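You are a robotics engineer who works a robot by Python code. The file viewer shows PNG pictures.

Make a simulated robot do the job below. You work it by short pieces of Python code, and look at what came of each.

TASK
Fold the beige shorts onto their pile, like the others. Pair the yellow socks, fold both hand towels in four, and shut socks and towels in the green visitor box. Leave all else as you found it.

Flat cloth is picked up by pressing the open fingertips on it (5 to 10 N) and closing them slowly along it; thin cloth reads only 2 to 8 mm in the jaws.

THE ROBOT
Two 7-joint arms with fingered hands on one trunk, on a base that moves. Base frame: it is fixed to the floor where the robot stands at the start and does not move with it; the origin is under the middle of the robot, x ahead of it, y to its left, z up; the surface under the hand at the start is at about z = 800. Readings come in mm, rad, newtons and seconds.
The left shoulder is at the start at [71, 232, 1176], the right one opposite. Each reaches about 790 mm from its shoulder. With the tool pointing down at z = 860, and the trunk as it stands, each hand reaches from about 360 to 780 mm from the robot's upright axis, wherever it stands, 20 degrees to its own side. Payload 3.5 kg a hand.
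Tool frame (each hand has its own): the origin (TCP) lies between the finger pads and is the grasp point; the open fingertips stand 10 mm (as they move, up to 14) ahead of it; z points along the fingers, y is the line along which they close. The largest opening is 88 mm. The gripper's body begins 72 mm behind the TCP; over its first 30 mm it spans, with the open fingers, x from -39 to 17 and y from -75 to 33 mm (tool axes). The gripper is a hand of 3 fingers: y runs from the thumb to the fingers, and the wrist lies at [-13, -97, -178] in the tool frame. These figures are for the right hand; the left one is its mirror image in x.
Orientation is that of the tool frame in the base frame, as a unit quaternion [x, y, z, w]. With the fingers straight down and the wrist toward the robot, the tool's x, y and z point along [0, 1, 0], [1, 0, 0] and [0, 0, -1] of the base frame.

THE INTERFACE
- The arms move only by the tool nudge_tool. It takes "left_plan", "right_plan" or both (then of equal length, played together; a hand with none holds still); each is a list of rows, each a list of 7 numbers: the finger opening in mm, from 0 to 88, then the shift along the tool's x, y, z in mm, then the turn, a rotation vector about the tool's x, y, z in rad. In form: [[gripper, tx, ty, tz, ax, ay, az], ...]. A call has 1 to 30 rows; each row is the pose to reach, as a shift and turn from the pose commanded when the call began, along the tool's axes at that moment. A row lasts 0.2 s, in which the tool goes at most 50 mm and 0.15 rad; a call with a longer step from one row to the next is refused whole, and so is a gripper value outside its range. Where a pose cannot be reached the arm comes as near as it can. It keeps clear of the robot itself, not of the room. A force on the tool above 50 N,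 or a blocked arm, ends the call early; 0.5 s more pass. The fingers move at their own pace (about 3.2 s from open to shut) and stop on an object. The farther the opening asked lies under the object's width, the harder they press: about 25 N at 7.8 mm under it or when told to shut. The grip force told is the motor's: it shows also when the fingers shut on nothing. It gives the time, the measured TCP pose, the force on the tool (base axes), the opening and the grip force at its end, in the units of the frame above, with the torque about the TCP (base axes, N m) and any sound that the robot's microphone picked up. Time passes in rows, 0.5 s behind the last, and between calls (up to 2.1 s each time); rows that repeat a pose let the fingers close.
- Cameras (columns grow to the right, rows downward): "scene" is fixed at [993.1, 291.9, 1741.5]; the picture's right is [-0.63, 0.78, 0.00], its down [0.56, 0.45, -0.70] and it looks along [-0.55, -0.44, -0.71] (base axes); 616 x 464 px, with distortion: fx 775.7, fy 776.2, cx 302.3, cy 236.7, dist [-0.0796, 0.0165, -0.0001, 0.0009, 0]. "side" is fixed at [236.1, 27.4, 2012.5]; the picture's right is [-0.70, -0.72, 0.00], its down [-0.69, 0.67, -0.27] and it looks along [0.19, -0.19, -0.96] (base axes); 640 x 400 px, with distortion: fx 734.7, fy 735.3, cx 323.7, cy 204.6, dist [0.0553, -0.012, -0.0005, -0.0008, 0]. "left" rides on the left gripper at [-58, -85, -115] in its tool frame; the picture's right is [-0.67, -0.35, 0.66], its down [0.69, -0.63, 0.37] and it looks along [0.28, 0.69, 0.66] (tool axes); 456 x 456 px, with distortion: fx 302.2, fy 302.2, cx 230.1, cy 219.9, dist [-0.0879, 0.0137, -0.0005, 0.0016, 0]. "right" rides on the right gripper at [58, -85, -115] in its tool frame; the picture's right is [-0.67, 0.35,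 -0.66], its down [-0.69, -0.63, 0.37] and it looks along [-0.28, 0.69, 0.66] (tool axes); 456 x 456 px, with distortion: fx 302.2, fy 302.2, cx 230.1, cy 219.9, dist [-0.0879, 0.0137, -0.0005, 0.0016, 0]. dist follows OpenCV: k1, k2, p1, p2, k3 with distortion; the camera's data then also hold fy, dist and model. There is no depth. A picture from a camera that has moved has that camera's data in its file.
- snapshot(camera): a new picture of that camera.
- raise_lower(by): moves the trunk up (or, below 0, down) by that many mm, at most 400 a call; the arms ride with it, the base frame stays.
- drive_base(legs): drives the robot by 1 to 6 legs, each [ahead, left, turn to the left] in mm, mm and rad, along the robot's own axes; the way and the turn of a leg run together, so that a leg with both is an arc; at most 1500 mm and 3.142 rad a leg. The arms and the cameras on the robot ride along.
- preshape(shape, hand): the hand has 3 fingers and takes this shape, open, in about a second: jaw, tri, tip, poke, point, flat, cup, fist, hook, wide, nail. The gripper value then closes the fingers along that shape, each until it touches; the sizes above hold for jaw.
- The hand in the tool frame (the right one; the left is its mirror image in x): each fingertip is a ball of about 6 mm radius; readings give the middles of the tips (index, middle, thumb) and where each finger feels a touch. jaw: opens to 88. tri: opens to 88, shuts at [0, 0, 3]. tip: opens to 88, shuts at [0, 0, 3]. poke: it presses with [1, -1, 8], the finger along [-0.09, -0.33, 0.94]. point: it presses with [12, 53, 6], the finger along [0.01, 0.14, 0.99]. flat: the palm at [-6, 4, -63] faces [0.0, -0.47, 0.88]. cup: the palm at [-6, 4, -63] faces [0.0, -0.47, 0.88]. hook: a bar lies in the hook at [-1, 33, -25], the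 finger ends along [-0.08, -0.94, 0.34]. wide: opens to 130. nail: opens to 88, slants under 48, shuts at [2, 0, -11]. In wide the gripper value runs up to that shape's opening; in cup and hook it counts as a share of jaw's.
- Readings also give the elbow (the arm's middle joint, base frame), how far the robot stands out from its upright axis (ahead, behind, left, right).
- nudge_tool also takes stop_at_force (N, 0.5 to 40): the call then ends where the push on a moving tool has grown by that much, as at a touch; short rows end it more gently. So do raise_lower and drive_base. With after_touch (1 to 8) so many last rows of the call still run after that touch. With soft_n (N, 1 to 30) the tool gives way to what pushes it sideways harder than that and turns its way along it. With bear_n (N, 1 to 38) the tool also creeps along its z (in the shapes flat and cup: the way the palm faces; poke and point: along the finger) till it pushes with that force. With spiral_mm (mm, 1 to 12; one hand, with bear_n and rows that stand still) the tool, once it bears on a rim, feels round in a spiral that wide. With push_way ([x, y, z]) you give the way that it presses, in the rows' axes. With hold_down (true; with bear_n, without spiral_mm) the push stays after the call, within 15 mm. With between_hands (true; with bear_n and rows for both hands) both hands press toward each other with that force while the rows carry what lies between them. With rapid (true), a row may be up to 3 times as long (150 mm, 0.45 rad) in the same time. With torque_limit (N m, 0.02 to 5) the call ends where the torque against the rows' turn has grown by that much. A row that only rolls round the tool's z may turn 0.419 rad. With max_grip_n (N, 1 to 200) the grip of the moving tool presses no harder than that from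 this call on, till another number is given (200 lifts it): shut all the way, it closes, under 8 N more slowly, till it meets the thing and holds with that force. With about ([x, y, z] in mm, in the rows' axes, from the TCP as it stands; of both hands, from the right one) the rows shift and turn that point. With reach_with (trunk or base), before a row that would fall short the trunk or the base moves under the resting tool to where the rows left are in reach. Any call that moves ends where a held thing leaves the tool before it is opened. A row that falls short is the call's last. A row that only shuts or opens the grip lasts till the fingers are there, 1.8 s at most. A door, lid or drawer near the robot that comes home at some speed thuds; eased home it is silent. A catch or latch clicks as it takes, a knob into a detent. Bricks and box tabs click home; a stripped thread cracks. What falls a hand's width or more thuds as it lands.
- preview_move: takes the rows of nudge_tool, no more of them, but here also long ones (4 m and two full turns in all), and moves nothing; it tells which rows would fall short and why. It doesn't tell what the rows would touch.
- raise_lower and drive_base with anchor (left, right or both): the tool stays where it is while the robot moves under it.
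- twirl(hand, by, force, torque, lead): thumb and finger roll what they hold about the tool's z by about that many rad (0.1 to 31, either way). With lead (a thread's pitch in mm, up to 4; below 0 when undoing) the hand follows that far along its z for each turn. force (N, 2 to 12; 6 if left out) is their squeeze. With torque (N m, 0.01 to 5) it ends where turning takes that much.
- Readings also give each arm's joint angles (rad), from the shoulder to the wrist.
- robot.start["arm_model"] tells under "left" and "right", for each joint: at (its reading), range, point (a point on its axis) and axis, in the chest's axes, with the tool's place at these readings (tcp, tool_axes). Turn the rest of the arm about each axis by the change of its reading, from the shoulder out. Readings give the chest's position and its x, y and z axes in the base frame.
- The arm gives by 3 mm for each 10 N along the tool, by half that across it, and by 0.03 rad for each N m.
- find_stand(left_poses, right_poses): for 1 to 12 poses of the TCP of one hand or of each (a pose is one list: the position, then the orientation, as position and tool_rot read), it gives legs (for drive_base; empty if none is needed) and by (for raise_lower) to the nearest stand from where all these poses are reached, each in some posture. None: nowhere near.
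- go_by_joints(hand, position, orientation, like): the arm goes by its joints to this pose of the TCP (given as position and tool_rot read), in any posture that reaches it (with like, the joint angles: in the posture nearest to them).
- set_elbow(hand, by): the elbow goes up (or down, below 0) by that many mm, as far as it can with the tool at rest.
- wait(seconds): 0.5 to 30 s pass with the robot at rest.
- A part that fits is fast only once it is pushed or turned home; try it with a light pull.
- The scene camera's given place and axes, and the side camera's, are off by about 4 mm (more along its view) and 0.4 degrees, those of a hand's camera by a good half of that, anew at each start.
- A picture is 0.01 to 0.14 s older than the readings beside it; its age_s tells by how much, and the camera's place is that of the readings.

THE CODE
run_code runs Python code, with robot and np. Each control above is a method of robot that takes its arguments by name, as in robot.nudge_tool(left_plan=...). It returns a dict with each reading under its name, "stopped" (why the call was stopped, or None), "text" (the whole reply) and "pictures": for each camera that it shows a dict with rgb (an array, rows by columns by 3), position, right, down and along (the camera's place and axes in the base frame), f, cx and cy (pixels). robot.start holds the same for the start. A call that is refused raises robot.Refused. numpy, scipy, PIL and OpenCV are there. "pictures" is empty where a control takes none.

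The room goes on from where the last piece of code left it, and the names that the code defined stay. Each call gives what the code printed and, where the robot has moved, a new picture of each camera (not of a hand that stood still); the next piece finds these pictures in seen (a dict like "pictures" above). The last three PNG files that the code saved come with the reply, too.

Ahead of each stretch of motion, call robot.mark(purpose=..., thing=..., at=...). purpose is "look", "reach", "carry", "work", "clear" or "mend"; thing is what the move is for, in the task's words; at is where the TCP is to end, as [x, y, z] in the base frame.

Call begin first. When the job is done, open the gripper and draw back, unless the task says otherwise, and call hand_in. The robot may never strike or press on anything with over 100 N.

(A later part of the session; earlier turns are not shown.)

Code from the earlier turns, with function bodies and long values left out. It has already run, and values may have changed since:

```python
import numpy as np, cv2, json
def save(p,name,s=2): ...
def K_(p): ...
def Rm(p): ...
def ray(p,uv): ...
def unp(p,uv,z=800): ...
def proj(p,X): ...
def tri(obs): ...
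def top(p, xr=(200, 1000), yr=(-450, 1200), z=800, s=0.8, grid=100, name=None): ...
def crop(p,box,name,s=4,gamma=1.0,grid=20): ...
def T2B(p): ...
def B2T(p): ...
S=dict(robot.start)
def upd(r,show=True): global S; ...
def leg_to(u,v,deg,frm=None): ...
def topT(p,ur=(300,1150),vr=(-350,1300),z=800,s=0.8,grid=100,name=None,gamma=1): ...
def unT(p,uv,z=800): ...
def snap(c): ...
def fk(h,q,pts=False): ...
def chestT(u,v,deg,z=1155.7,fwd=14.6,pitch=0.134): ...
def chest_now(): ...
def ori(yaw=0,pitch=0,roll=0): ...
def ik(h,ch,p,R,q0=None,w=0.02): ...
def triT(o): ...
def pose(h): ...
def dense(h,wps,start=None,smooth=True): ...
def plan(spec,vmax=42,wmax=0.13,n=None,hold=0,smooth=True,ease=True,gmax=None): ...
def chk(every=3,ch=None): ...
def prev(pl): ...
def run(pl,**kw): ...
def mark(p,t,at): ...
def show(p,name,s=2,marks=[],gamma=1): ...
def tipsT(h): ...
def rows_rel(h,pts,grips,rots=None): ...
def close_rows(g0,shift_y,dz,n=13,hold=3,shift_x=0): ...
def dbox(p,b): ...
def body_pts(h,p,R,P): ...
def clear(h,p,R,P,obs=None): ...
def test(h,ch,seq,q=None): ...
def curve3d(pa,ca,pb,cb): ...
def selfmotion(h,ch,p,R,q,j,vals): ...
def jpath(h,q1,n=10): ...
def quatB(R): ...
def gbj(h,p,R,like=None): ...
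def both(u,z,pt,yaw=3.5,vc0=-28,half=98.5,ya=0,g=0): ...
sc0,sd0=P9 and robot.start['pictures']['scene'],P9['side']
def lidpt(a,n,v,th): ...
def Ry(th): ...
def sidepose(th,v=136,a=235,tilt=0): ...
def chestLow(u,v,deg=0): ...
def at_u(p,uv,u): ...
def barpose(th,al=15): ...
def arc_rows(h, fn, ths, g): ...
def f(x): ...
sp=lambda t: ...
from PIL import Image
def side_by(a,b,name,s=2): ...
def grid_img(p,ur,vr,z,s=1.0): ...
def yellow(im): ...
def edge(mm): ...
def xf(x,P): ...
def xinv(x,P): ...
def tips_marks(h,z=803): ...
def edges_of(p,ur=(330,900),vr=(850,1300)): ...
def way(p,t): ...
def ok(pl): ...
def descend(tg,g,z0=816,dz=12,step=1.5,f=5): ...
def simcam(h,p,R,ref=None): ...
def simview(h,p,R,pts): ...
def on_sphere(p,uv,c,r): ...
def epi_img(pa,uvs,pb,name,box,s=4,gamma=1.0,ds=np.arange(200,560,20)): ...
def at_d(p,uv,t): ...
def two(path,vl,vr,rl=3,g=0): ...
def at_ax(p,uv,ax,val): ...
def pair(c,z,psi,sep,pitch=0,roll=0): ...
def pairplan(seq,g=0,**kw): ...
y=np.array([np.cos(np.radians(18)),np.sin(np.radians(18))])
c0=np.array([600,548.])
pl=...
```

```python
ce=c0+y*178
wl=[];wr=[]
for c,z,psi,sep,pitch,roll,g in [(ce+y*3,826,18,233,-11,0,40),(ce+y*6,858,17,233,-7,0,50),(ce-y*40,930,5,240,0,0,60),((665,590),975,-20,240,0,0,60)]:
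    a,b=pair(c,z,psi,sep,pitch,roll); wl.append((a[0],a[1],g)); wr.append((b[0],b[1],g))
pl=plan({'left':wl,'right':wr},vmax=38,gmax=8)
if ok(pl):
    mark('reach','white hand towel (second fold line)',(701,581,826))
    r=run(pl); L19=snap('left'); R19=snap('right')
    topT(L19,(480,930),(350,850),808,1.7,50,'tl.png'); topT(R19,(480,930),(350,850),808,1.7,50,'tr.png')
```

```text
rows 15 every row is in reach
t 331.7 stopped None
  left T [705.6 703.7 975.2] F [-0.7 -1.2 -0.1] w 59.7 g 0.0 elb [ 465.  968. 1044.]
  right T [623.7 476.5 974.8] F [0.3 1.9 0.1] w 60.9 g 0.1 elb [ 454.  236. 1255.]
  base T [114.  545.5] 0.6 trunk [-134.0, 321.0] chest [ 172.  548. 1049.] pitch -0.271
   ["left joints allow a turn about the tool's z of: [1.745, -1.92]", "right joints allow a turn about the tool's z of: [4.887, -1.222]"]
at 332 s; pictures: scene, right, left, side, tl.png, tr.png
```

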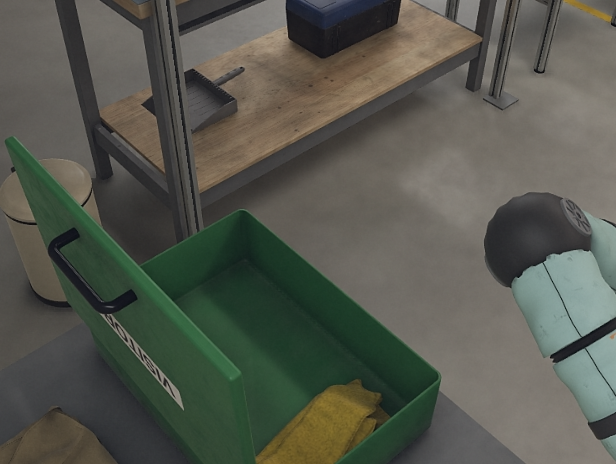

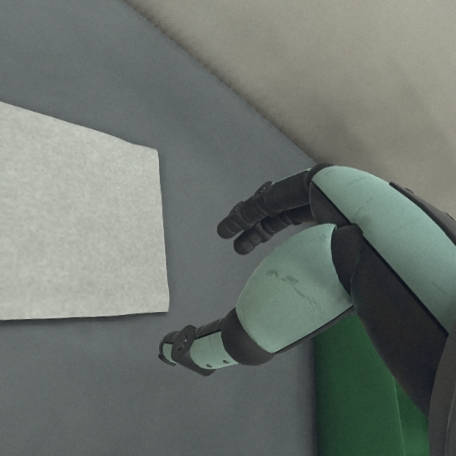

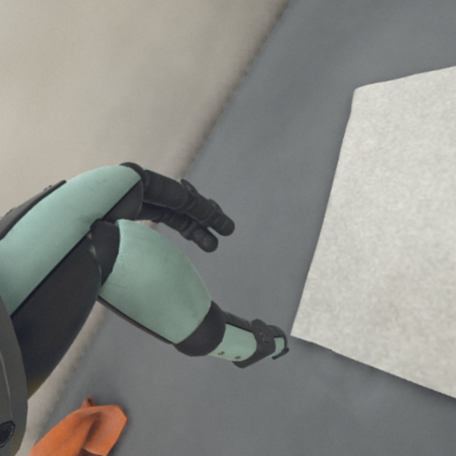

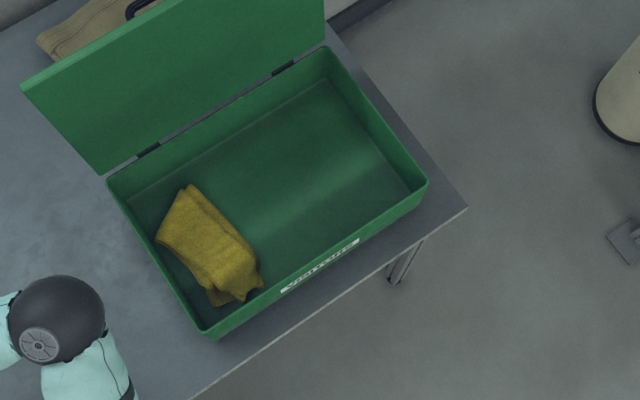

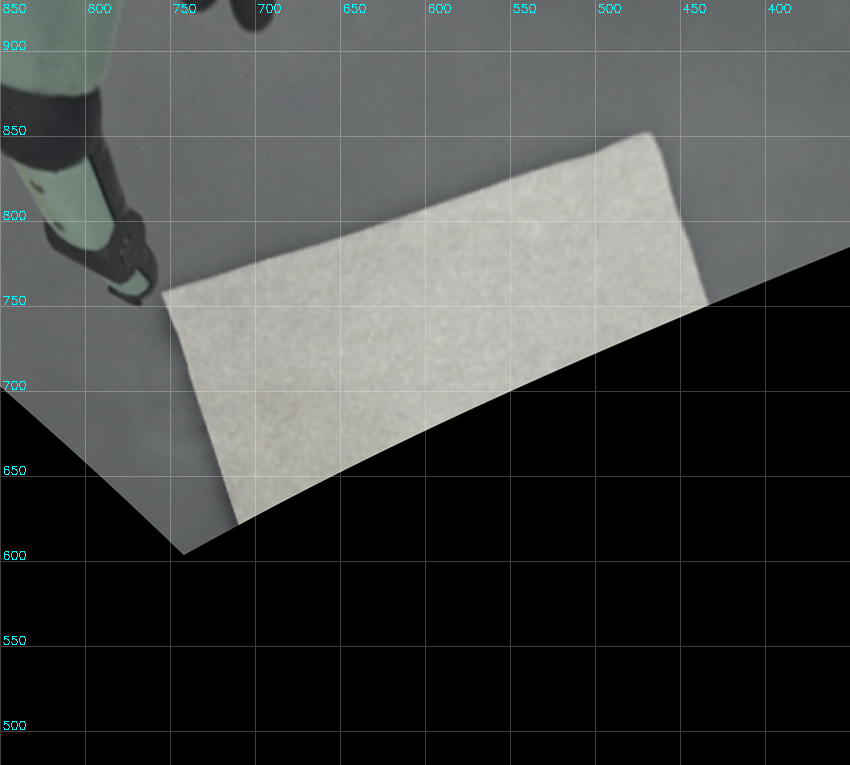

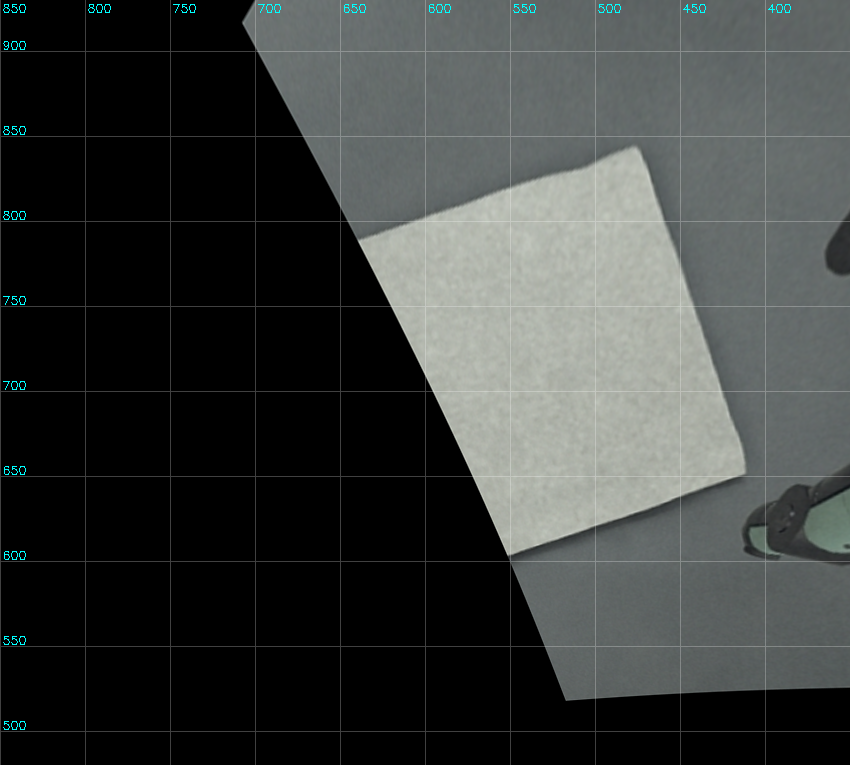

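```python
def cropx(p,box,name,s,lo,hi):
    a=np.asarray(p['rgb'],float).mean(2)[box[1]:box[3],box[0]:box[2]]
    a=cv2.GaussianBlur(a,(0,0),0.8); a=np.clip((a-lo)/(hi-lo),0,1)*255
    Image.fromarray(cv2.resize(a.astype(np.uint8),None,fx=s,fy=s,interpolation=cv2.INTER_CUBIC)).save(name)
def avg(cam,n=6):
    ps=[snap(cam) for _ in range(n)]; q=dict(ps[0]); q['rgb']=np.mean([np.asarray(p['rgb'],float) for p in ps],0); return q
Ra=avg('right'); La=avg('left')
crop(dict(Ra,rgb=Ra['rgb'].astype(np.uint8)),(0,130,200,350),'a.png',5,0.8)
cropx(Ra,(0,100,200,350),'b.png',4,150,190); crop(dict(La,rgb=La['rgb'].astype(np.uint8)),(280,310,456,420),'c.png',6,0.8)
```

```text
at 332 s; pictures: a.png, b.png, c.png
```

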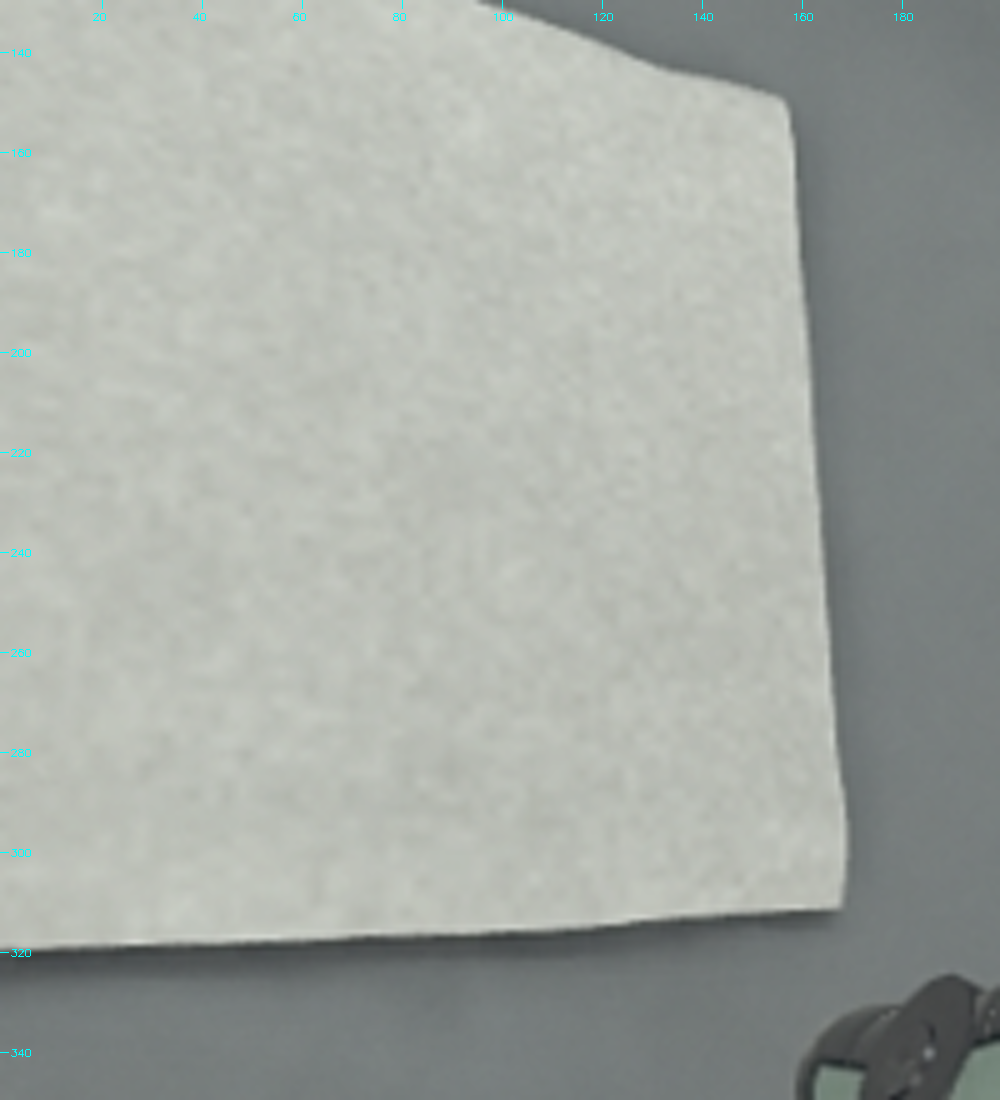

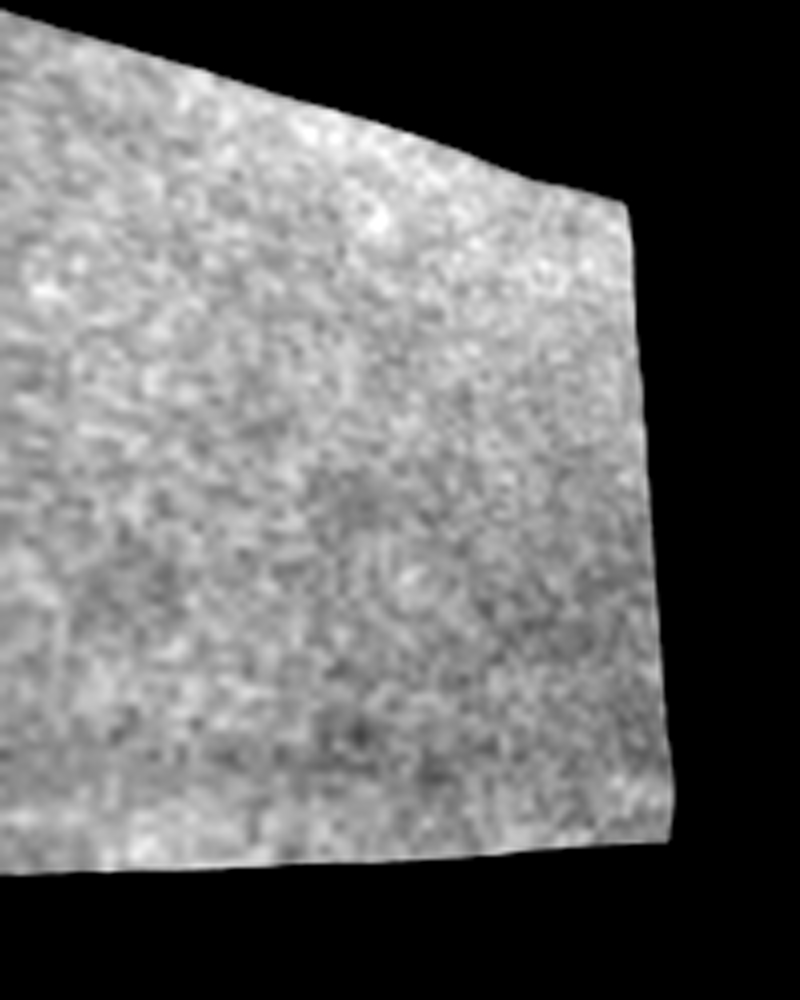

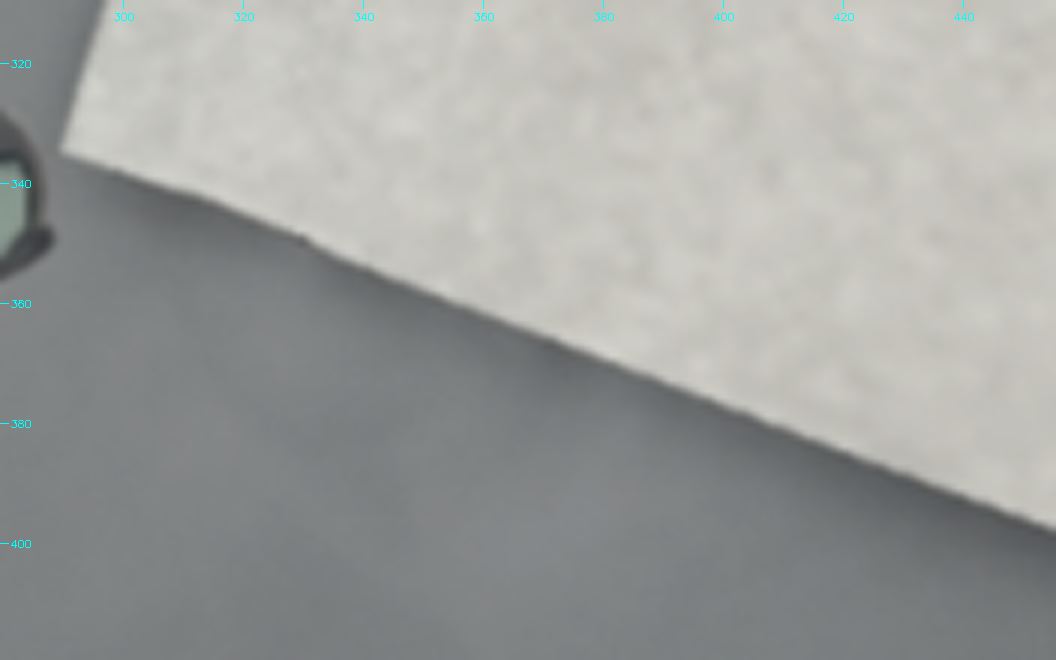

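```python
c2=np.array([705,583.]); psi2=-71.5
for sep,roll in [(130,15),(130,12),(136,10)]:
    pl=pairplan([((690,588),930,-52,175,0,roll*0.8),(c2,865,psi2,sep+4,0,roll),(c2,832,psi2,sep,0,roll)],g=60,vmax=36)
    print(sep,roll,end=' ')
    if ok(pl) and sep==130 and roll==15: chk(4)
```

```text
130 15 rows 11 every row is in reach
left 0 [709. 701. 975.] err 0.0 [ 1.48  1.02 -0.71  1.8   1.73 -1.75  1.17] el [ 471.  965. 1039.] wr [ 623.  750. 1152.]
left 4 [752. 655. 944.] err 0.0 [ 1.46  0.76 -0.6   1.36  1.9  -1.66  0.52] el [ 501.  906. 1003.] wr [ 715.  752. 1118.]
left 8 [769. 604. 865.] err 0.0 [ 1.54  0.43 -0.56  0.72  2.07 -1.8  -0.15] el [524. 806. 992.] wr [ 793.  715. 1033.]
left 10 [767. 604. 832.] err 0.0 [ 1.49  0.41 -0.56  0.72  2.03 -1.74 -0.21] el [520. 805. 975.] wr [ 791.  714. 1001.]
right 0 [623. 480. 975.] err 0.0 [ 2.48  0.91 -1.85  2.04 -2.14  1.62 -1.62] el [ 459.  241. 1253.] wr [ 527.  501. 1152.]
right 4 [621. 523. 944.] err 0.0 [ 2.42  0.68 -1.82  1.93 -2.17  1.79 -1.17] el [ 484.  305. 1236.] wr [ 522.  563. 1116.]
right 8 [641. 562. 865.] err 0.0 [ 2.25  0.36 -1.86  1.59 -2.18  1.93 -0.82] el [ 511.  385. 1168.] wr [ 555.  635. 1033.]
right 10 [643. 562. 832.] err 0.0 [ 2.19  0.33 -1.88  1.57 -2.22  1.9  -0.77] el [ 517.  391. 1145.] wr [ 557.  636. 1001.]
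130 12 rows 11 every row is in reach
136 10 rows 10 every row is in reach
at 332 s; pictures: scene, side
```

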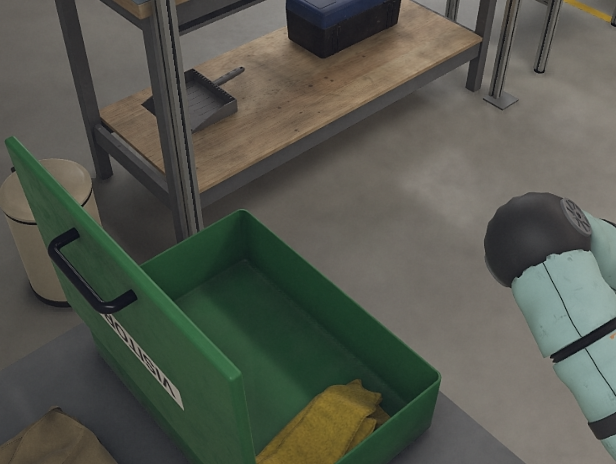

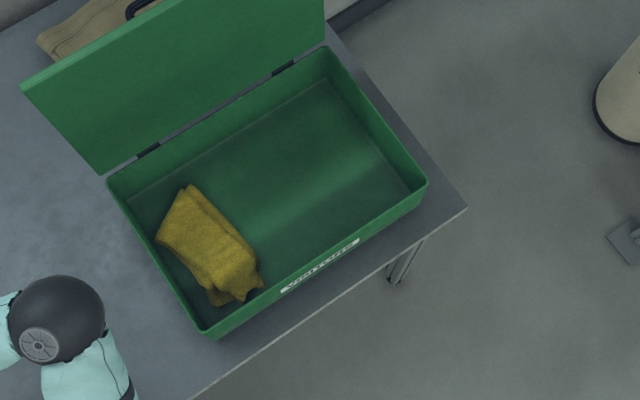

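```python
pl=pairplan([((690,588),930,-52,175,0,12),(c2,865,psi2,134,0,15),(c2,832,psi2,130,0,15)],g=60,vmax=36)
r=run(pl); L20=snap('left'); R20=snap('right'); show(L20,'l.png',2,tips_marks('left',808)); show(R20,'r.png',2,tips_marks('right',808))
print(np.linalg.norm(np.array(L20['position'])-np.array(R20['position'])))
```

```text
t 335.0 stopped None
  left T [765.9 603.8 832.2] F [ 0.2 -0.1 -1.1] w 59.7 g 0.0 elb [518. 811. 975.]
  right T [642.8 561.9 831.7] F [-1.2  2.1  2.6] w 60.9 g 0.1 elb [ 513.  392. 1150.]
  base T [114.  545.5] 0.6 trunk [-134.0, 321.0] chest [ 172.  548. 1049.] pitch -0.2716
   ["left joints allow a turn about the tool's z of: [0.175, -2.094]", "right joints allow a turn about the tool's z of: [4.014, -1.396]"]
76.62068911201465
at 335 s; pictures: scene, right, left, side, l.png, r.png
```

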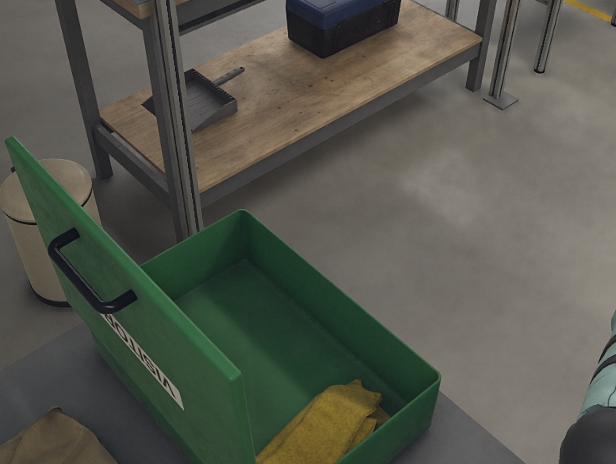

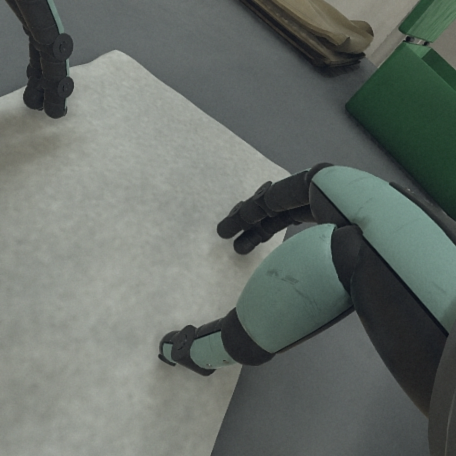

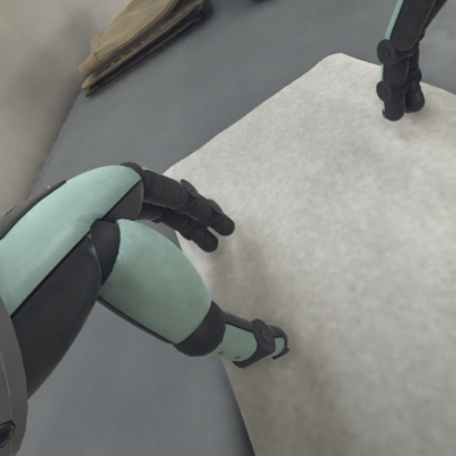

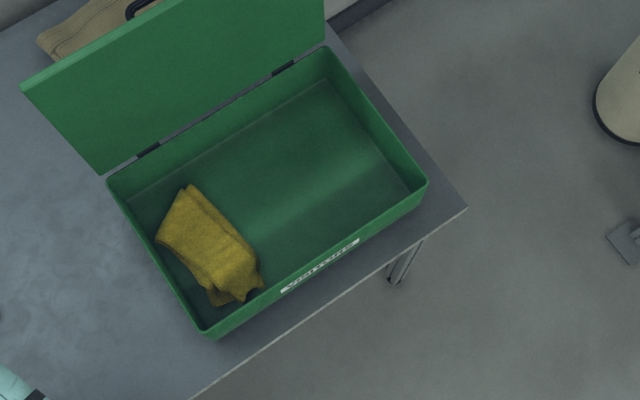

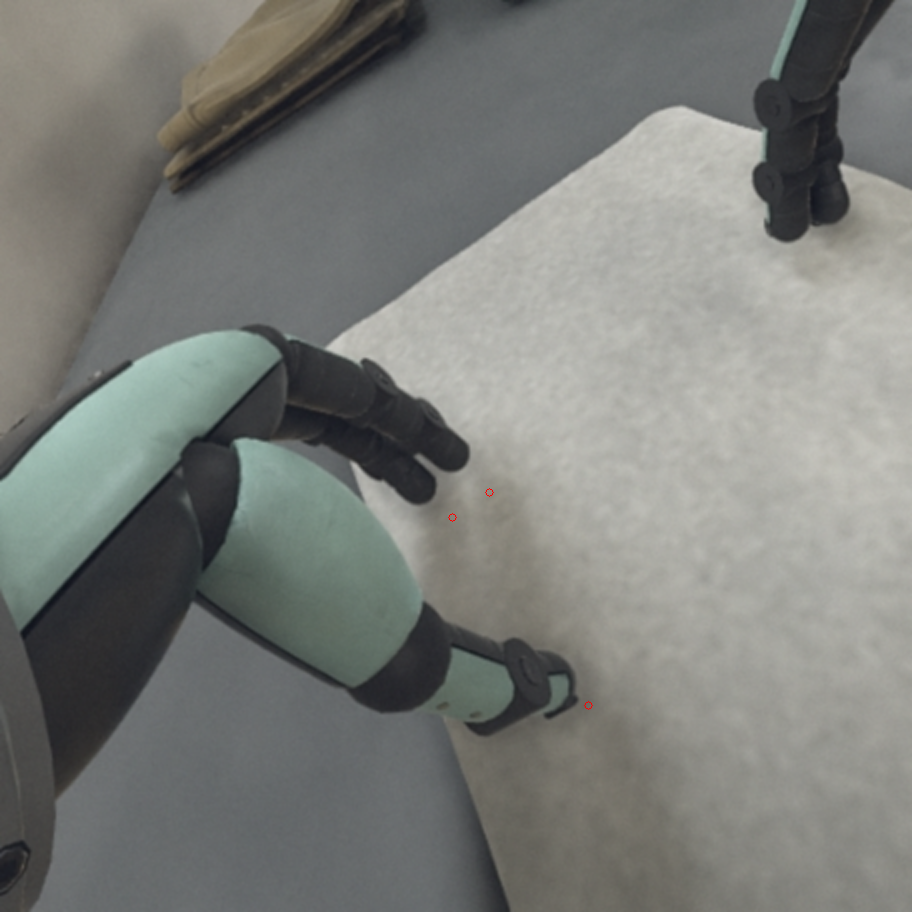

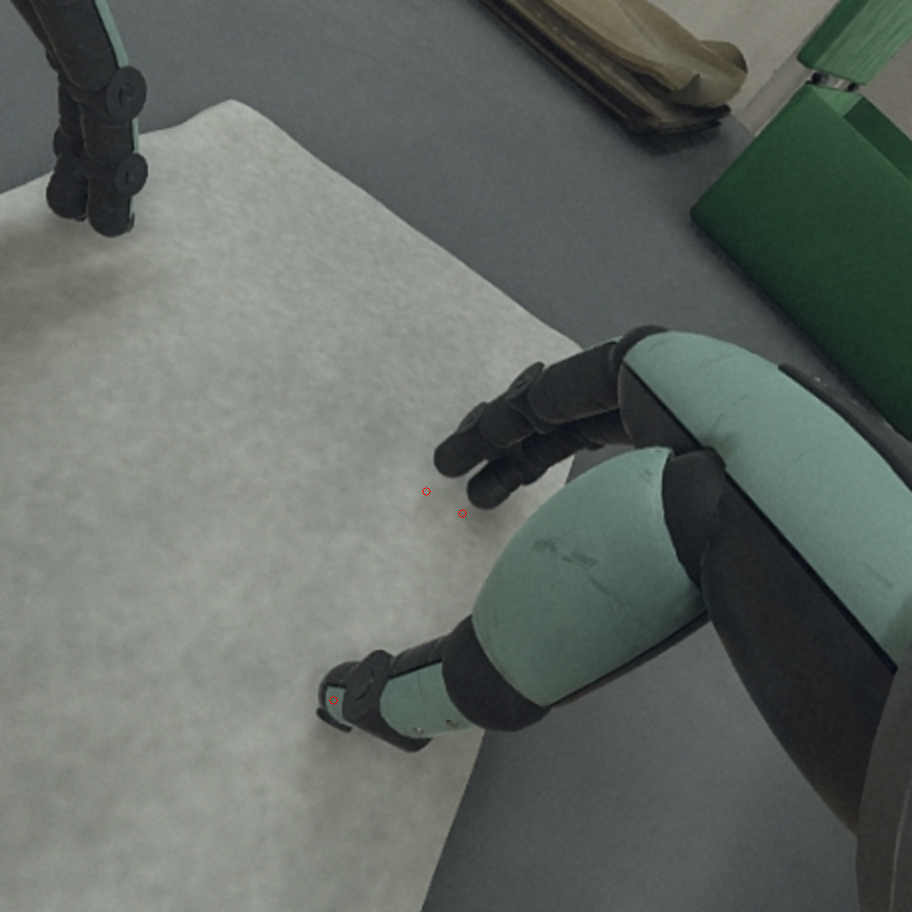

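```python
mark('work','white hand towel (pinch the second fold line)',(*c2,816))
a,b=pair(c2,0,psi2,130)
r=descend({'left':a[0][:2],'right':b[0][:2]},60,z0=823,dz=16,f=6)
print(S['left_fingertips'],S['right_fingertips'])
```

```text
t 337.6 stopped stopped in row 10 (right hand): the force on the tool changed by as much as was asked; the commanded pose now lies on the row's line, as far along as the tool got
  left T [767.  603.1 817.7] F [-0.   0.2  2.5] w 59.9 g 0.0 elb [516. 806. 970.]
  right T [642.5 562.3 817. ] F [-0.1  2.4  2.9] w 61.5 g 0.1 elb [ 514.  395. 1140.]
  base T [114.  545.5] 0.6 trunk [-134.0, 320.0] chest [ 171.  548. 1049.] pitch -0.2708
   ["left joints allow a turn about the tool's z of: [0.175, -1.92]", "right joints allow a turn about the tool's z of: [4.014, -1.396]", "stopped in row 10 (right hand): the force on the tool changed by as much as was asked; the commanded pose now lies on the row's line, as far along as the tool got"]
[[-4.7, 36.0, 2.4], [10.1, 36.0, 3.0], [0.1, -37.8, 2.7]] [[5.1, 35.1, 3.9], [-9.2, 36.3, 3.2], [-0.2, -37.4, 3.3]]
at 338 s; pictures: scene, right, left, side
```

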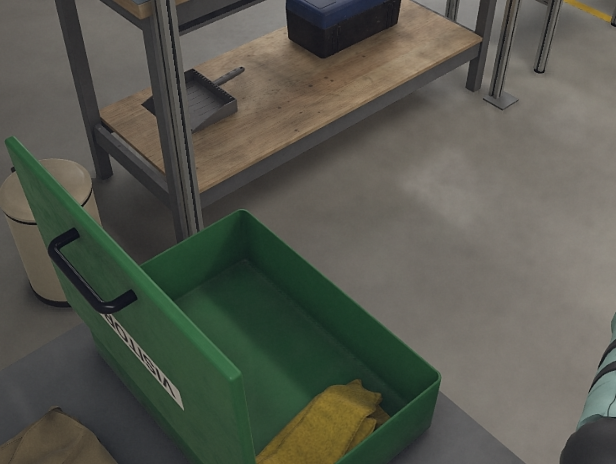

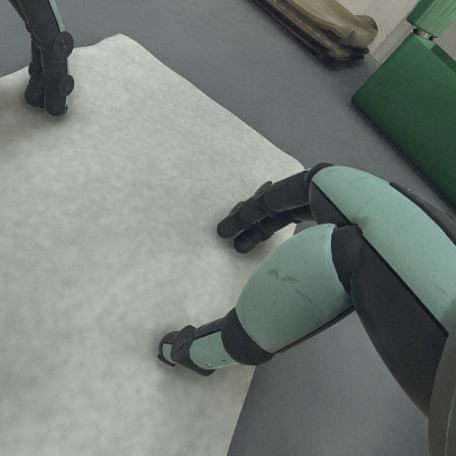

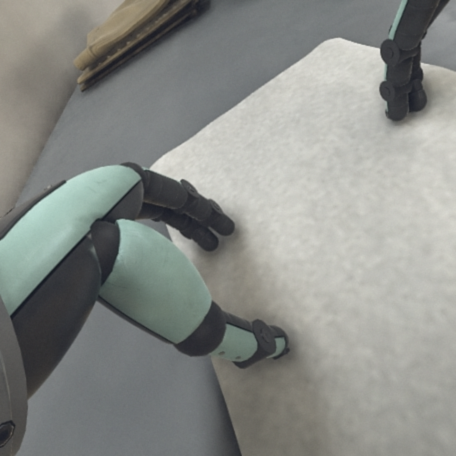

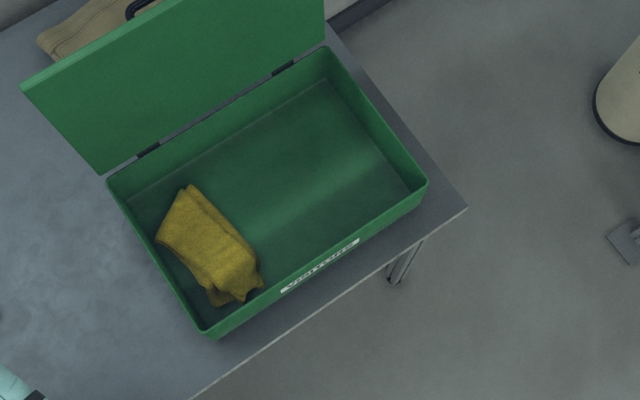

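```python
r=run({'left_plan':close_rows(60,0,2.6,n=13),'right_plan':close_rows(60,0,2.6,n=13)}); print(S['left_fingertips'],S['right_fingertips'])
```

```text
t 342.9 stopped None
  left T [765.7 602.2 815.9] F [-1.6 -1.7  3.9] w 9.9 g 25.2 elb [516. 807. 969.]
  right T [643.8 562.3 816.2] F [2.1 2.2 9.2] w 11.5 g 25.0 elb [ 515.  395. 1139.]
  base T [114.1 545.5] 0.6 trunk [-134.0, 320.0] chest [ 171.  548. 1049.] pitch -0.2703
   ['left_mean force: [-0.56, -1.03, 4.43]', 'right_mean force: [0.26, 1.27, 6.88]', "left joints allow a turn about the tool's z of: [0.175, -1.92]", "right joints allow a turn about the tool's z of: [4.014, -1.396]"]
[[-7.5, 9.2, 1.7], [9.4, 9.5, 2.0], [-3.1, -5.6, 1.0]] [[1.7, 11.2, 1.6], [-9.4, 10.9, 2.2], [-0.3, -6.2, 0.6]]
at 343 s; pictures: scene, right, left, side
```

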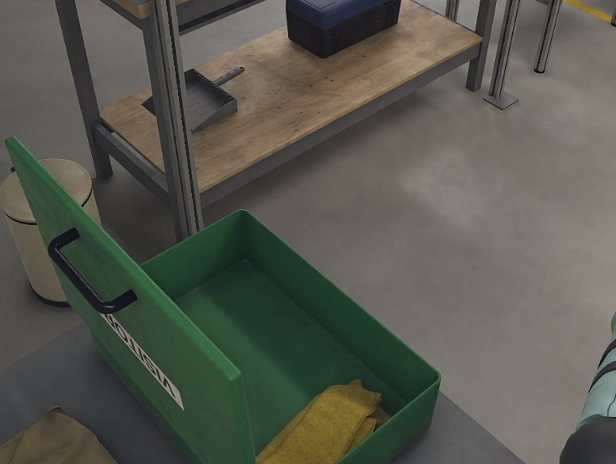

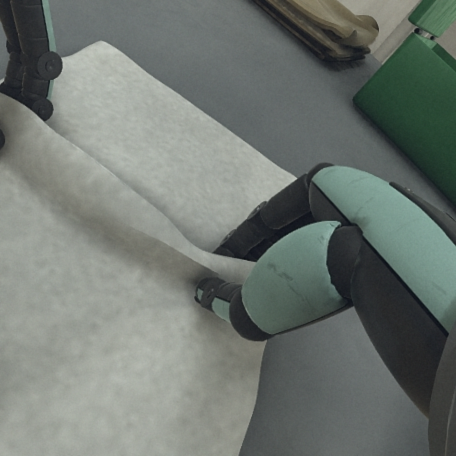

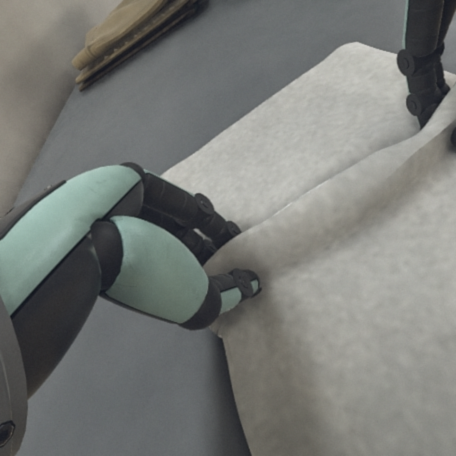

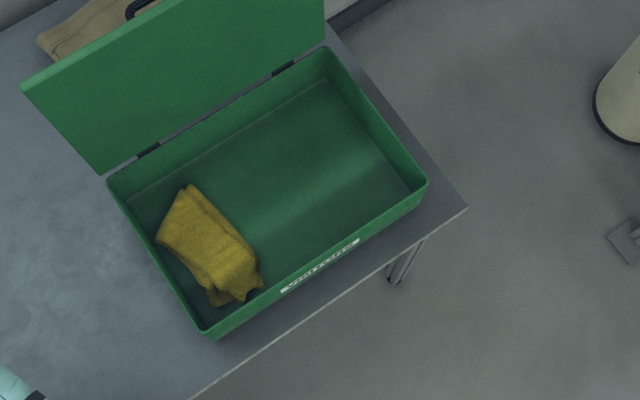

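```python
print(unT(sc0,(200,232),0).round(),unT(sc0,(65,300),0).round(),unT(sd0,(625,245),0).round())
pl=pairplan([(c2,870,psi2,129,0,15),((695,578),965,-62,129,0,15),((660,560),1045,-30,129,0,15),((620,545),1085,0,129,0,15)],vmax=28,wmax=0.12)
if ok(pl):
    mark('work','white hand towel (second fold)',(620,545,1085))
    r=run(pl); print(S['left_joint angles'],S['right_joint angles']); L21=snap('left'); R21=snap('right')
    for b in [(30,-110),(60,-110)]:
        for c,z,p in [((525,-118),1085,0),((525,-118),935,-5),((645,-118),830,-10)]:
            a,bb=pair(c,z,0,129,p,15); test('left',chestLow(*b),[a]); test('right',chestLow(*b),[bb])
```

```text
[   20. -1063.     0.] [  487. -1098.     0.] [ 128. -879.    0.]
rows 17 every row is in reach
t 346.8 stopped None
  left T [ 620.4  608.9 1083.6] F [ 0.3 -1.2 -1.6] w 4.3 g 25.1 elb [ 470.  932. 1157.]
  right T [ 620.8  480.2 1081.8] F [-1.5  3.8  0.9] w 7.0 g 25.5 elb [ 411.  155. 1249.]
  base T [114.  545.5] 0.6 trunk [-134.0, 320.0] chest [ 172.  547. 1049.] pitch -0.2709
   ["left joints allow a turn about the tool's z of: [2.094, -1.222]", "right joints allow a turn about the tool's z of: [5.411, -0.698]"]
[1.972, 1.052, -0.944, 1.988, 2.032, -1.897, 2.087] [2.496, 1.225, -1.639, 2.035, -1.885, 1.347, -2.021]
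left [ 525.   -53.5 1085. ] err 0.0 0.0 [ 1.99  1.06 -0.95  2.01  2.04 -1.9   2.13] el [ 389.  273. 1158.] wr [ 428.    5. 1253.] {}
right [ 525.  -182.5 1085. ] err 0.0 0.0 [ 2.5   1.24 -1.63  2.05 -1.87  1.35 -2.03] el [ 318. -506. 1248.] wr [ 428. -241. 1254.] {}
left [525.  -53.5 935. ] err 0.0 0.0 [ 1.65  1.01 -1.03  2.16  1.69 -1.75  2.15] el [ 401.  286. 1068.] wr [ 443.    5. 1111.] {'box': (-9, 'hand0')}
right [ 525.  -182.5  935. ] err 0.0 0.0 [ 2.2   1.17 -1.72  2.2  -2.18  1.17 -1.72] el [ 363. -505. 1190.] wr [ 443. -241. 1111.] {'box': (-9, 'hand0')}
left [645.  -53.5 830. ] err 0.0 0.0 [ 1.51  0.8  -1.1   1.59  1.49 -1.43  1.65] el [ 419.  244. 1004.] wr [ 579.    5. 1013.] {'box': (-28, 'hand3'), 'table': (56, 'hand2'), 'lid': (19, 'hand3')}
right [ 645.  -182.5  830. ] err 0.0 0.0 [ 1.93  0.91 -1.75  1.62 -2.02  0.92 -2.  ] el [ 419. -458. 1113.] wr [ 579. -241. 1013.] {'box': (-28, 'hand3'), 'table': (56, 'hand2'), 'lid': (19, 'hand3')}
left [ 525.   -53.5 1085. ] err 0.0 0.0 [ 2.03  1.1  -0.96  2.11  2.1  -1.91  2.22] el [ 410.  279. 1169.] wr [ 428.    5. 1253.] {}
right [ 525.  -182.5 1085. ] err 0.0 0.0 [ 2.54  1.27 -1.61  2.15 -1.87  1.38 -1.97] el [ 337. -513. 1251.] wr [ 428. -241. 1254.] {}
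left [525.  -53.5 935. ] err 0.0 0.0 [ 1.67  1.04 -1.04  2.27  1.72 -1.78  2.27] el [ 428.  289. 1076.] wr [ 443.    5. 1111.] {'box': (-9, 'hand0')}
right [ 525.  -182.5  935. ] err 0.0 0.0 [ 2.22  1.2  -1.71  2.31 -2.22  1.22 -1.64] el [ 387. -510. 1194.] wr [ 443. -241. 1111.] {'box': (-9, 'hand0')}
left [645.  -53.5 830. ] err 0.0 0.0 [ 1.48  0.85 -1.1   1.73  1.47 -1.47  1.76] el [ 443.  258. 1004.] wr [ 579.    5. 1013.] {'box': (-28, 'hand3'), 'table': (56, 'hand2'), 'lid': (19, 'hand3')}
right [ 645.  -182.5  830. ] err 0.0 0.0 [ 1.94  0.96 -1.76  1.76 -2.11  0.95 -1.88] el [ 442. -470. 1120.] wr [ 579. -241. 1013.] {'box': (-28, 'hand3'), 'table': (56, 'hand2'), 'lid': (19, 'hand3')}
at 347 s; pictures: scene, right, left, side
```

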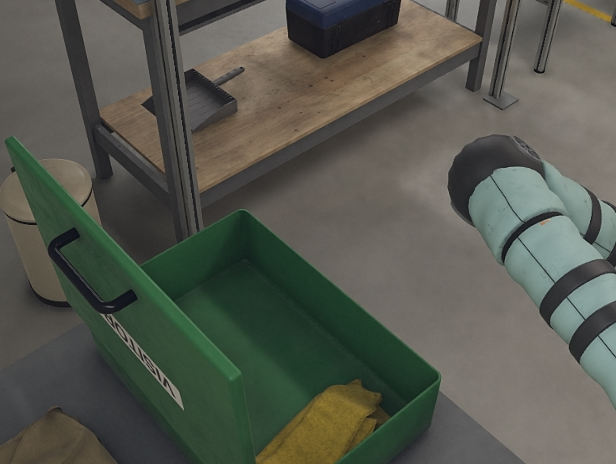

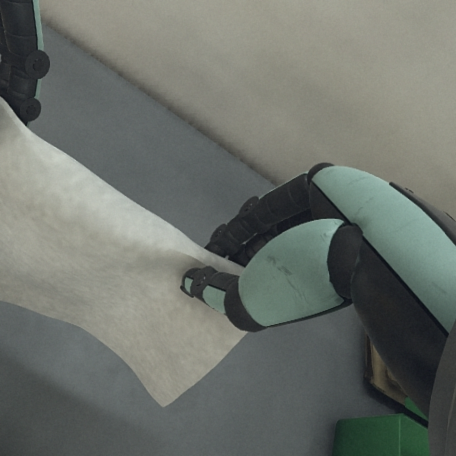

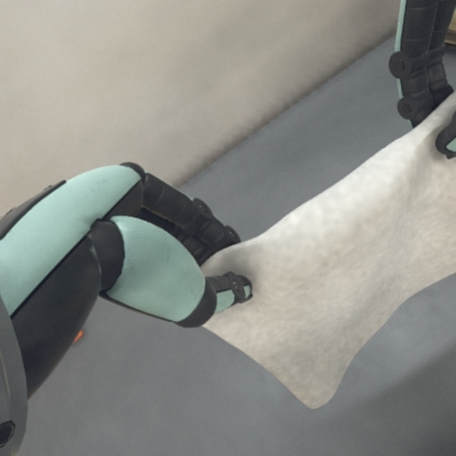

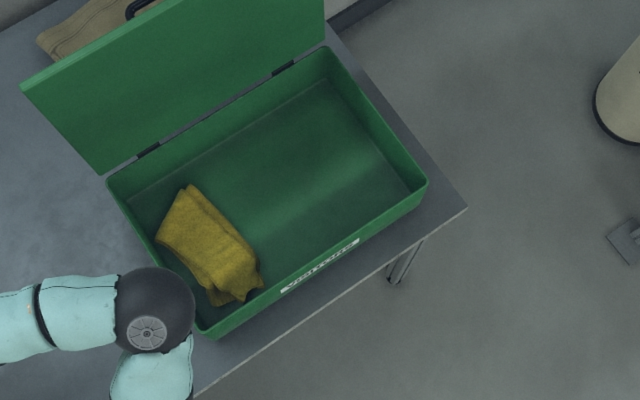

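```python
mark('carry','white hand towel to the green visitor box',(540,-105,1083))
r=upd(robot.drive_base(legs=[leg_to(35,-100,0)]))
sc=snap('scene'); sd=snap('side'); crop(sc,(130,130,400,400),'a.png',4,0.8); crop(sd,(200,60,440,300),'b.png',4,0.8)
```

```text
t 351.0 stopped None
  left T [ 538.4  -35.7 1083. ] F [ 0.6 -0.8 -0.6] w 4.3 g 25.1 elb [ 395.  288. 1156.]
  right T [ 535.6 -164.6 1082. ] F [-1.2  2.9 -0.3] w 5.8 g 25.0 elb [ 318. -486. 1249.]
  base T [ 36.1 -84.3] -0.3 trunk [-134.0, 320.0] chest [  88.  -88. 1049.] pitch -0.2712
at 351 s; pictures: scene, right, left, side, a.png, b.png
```

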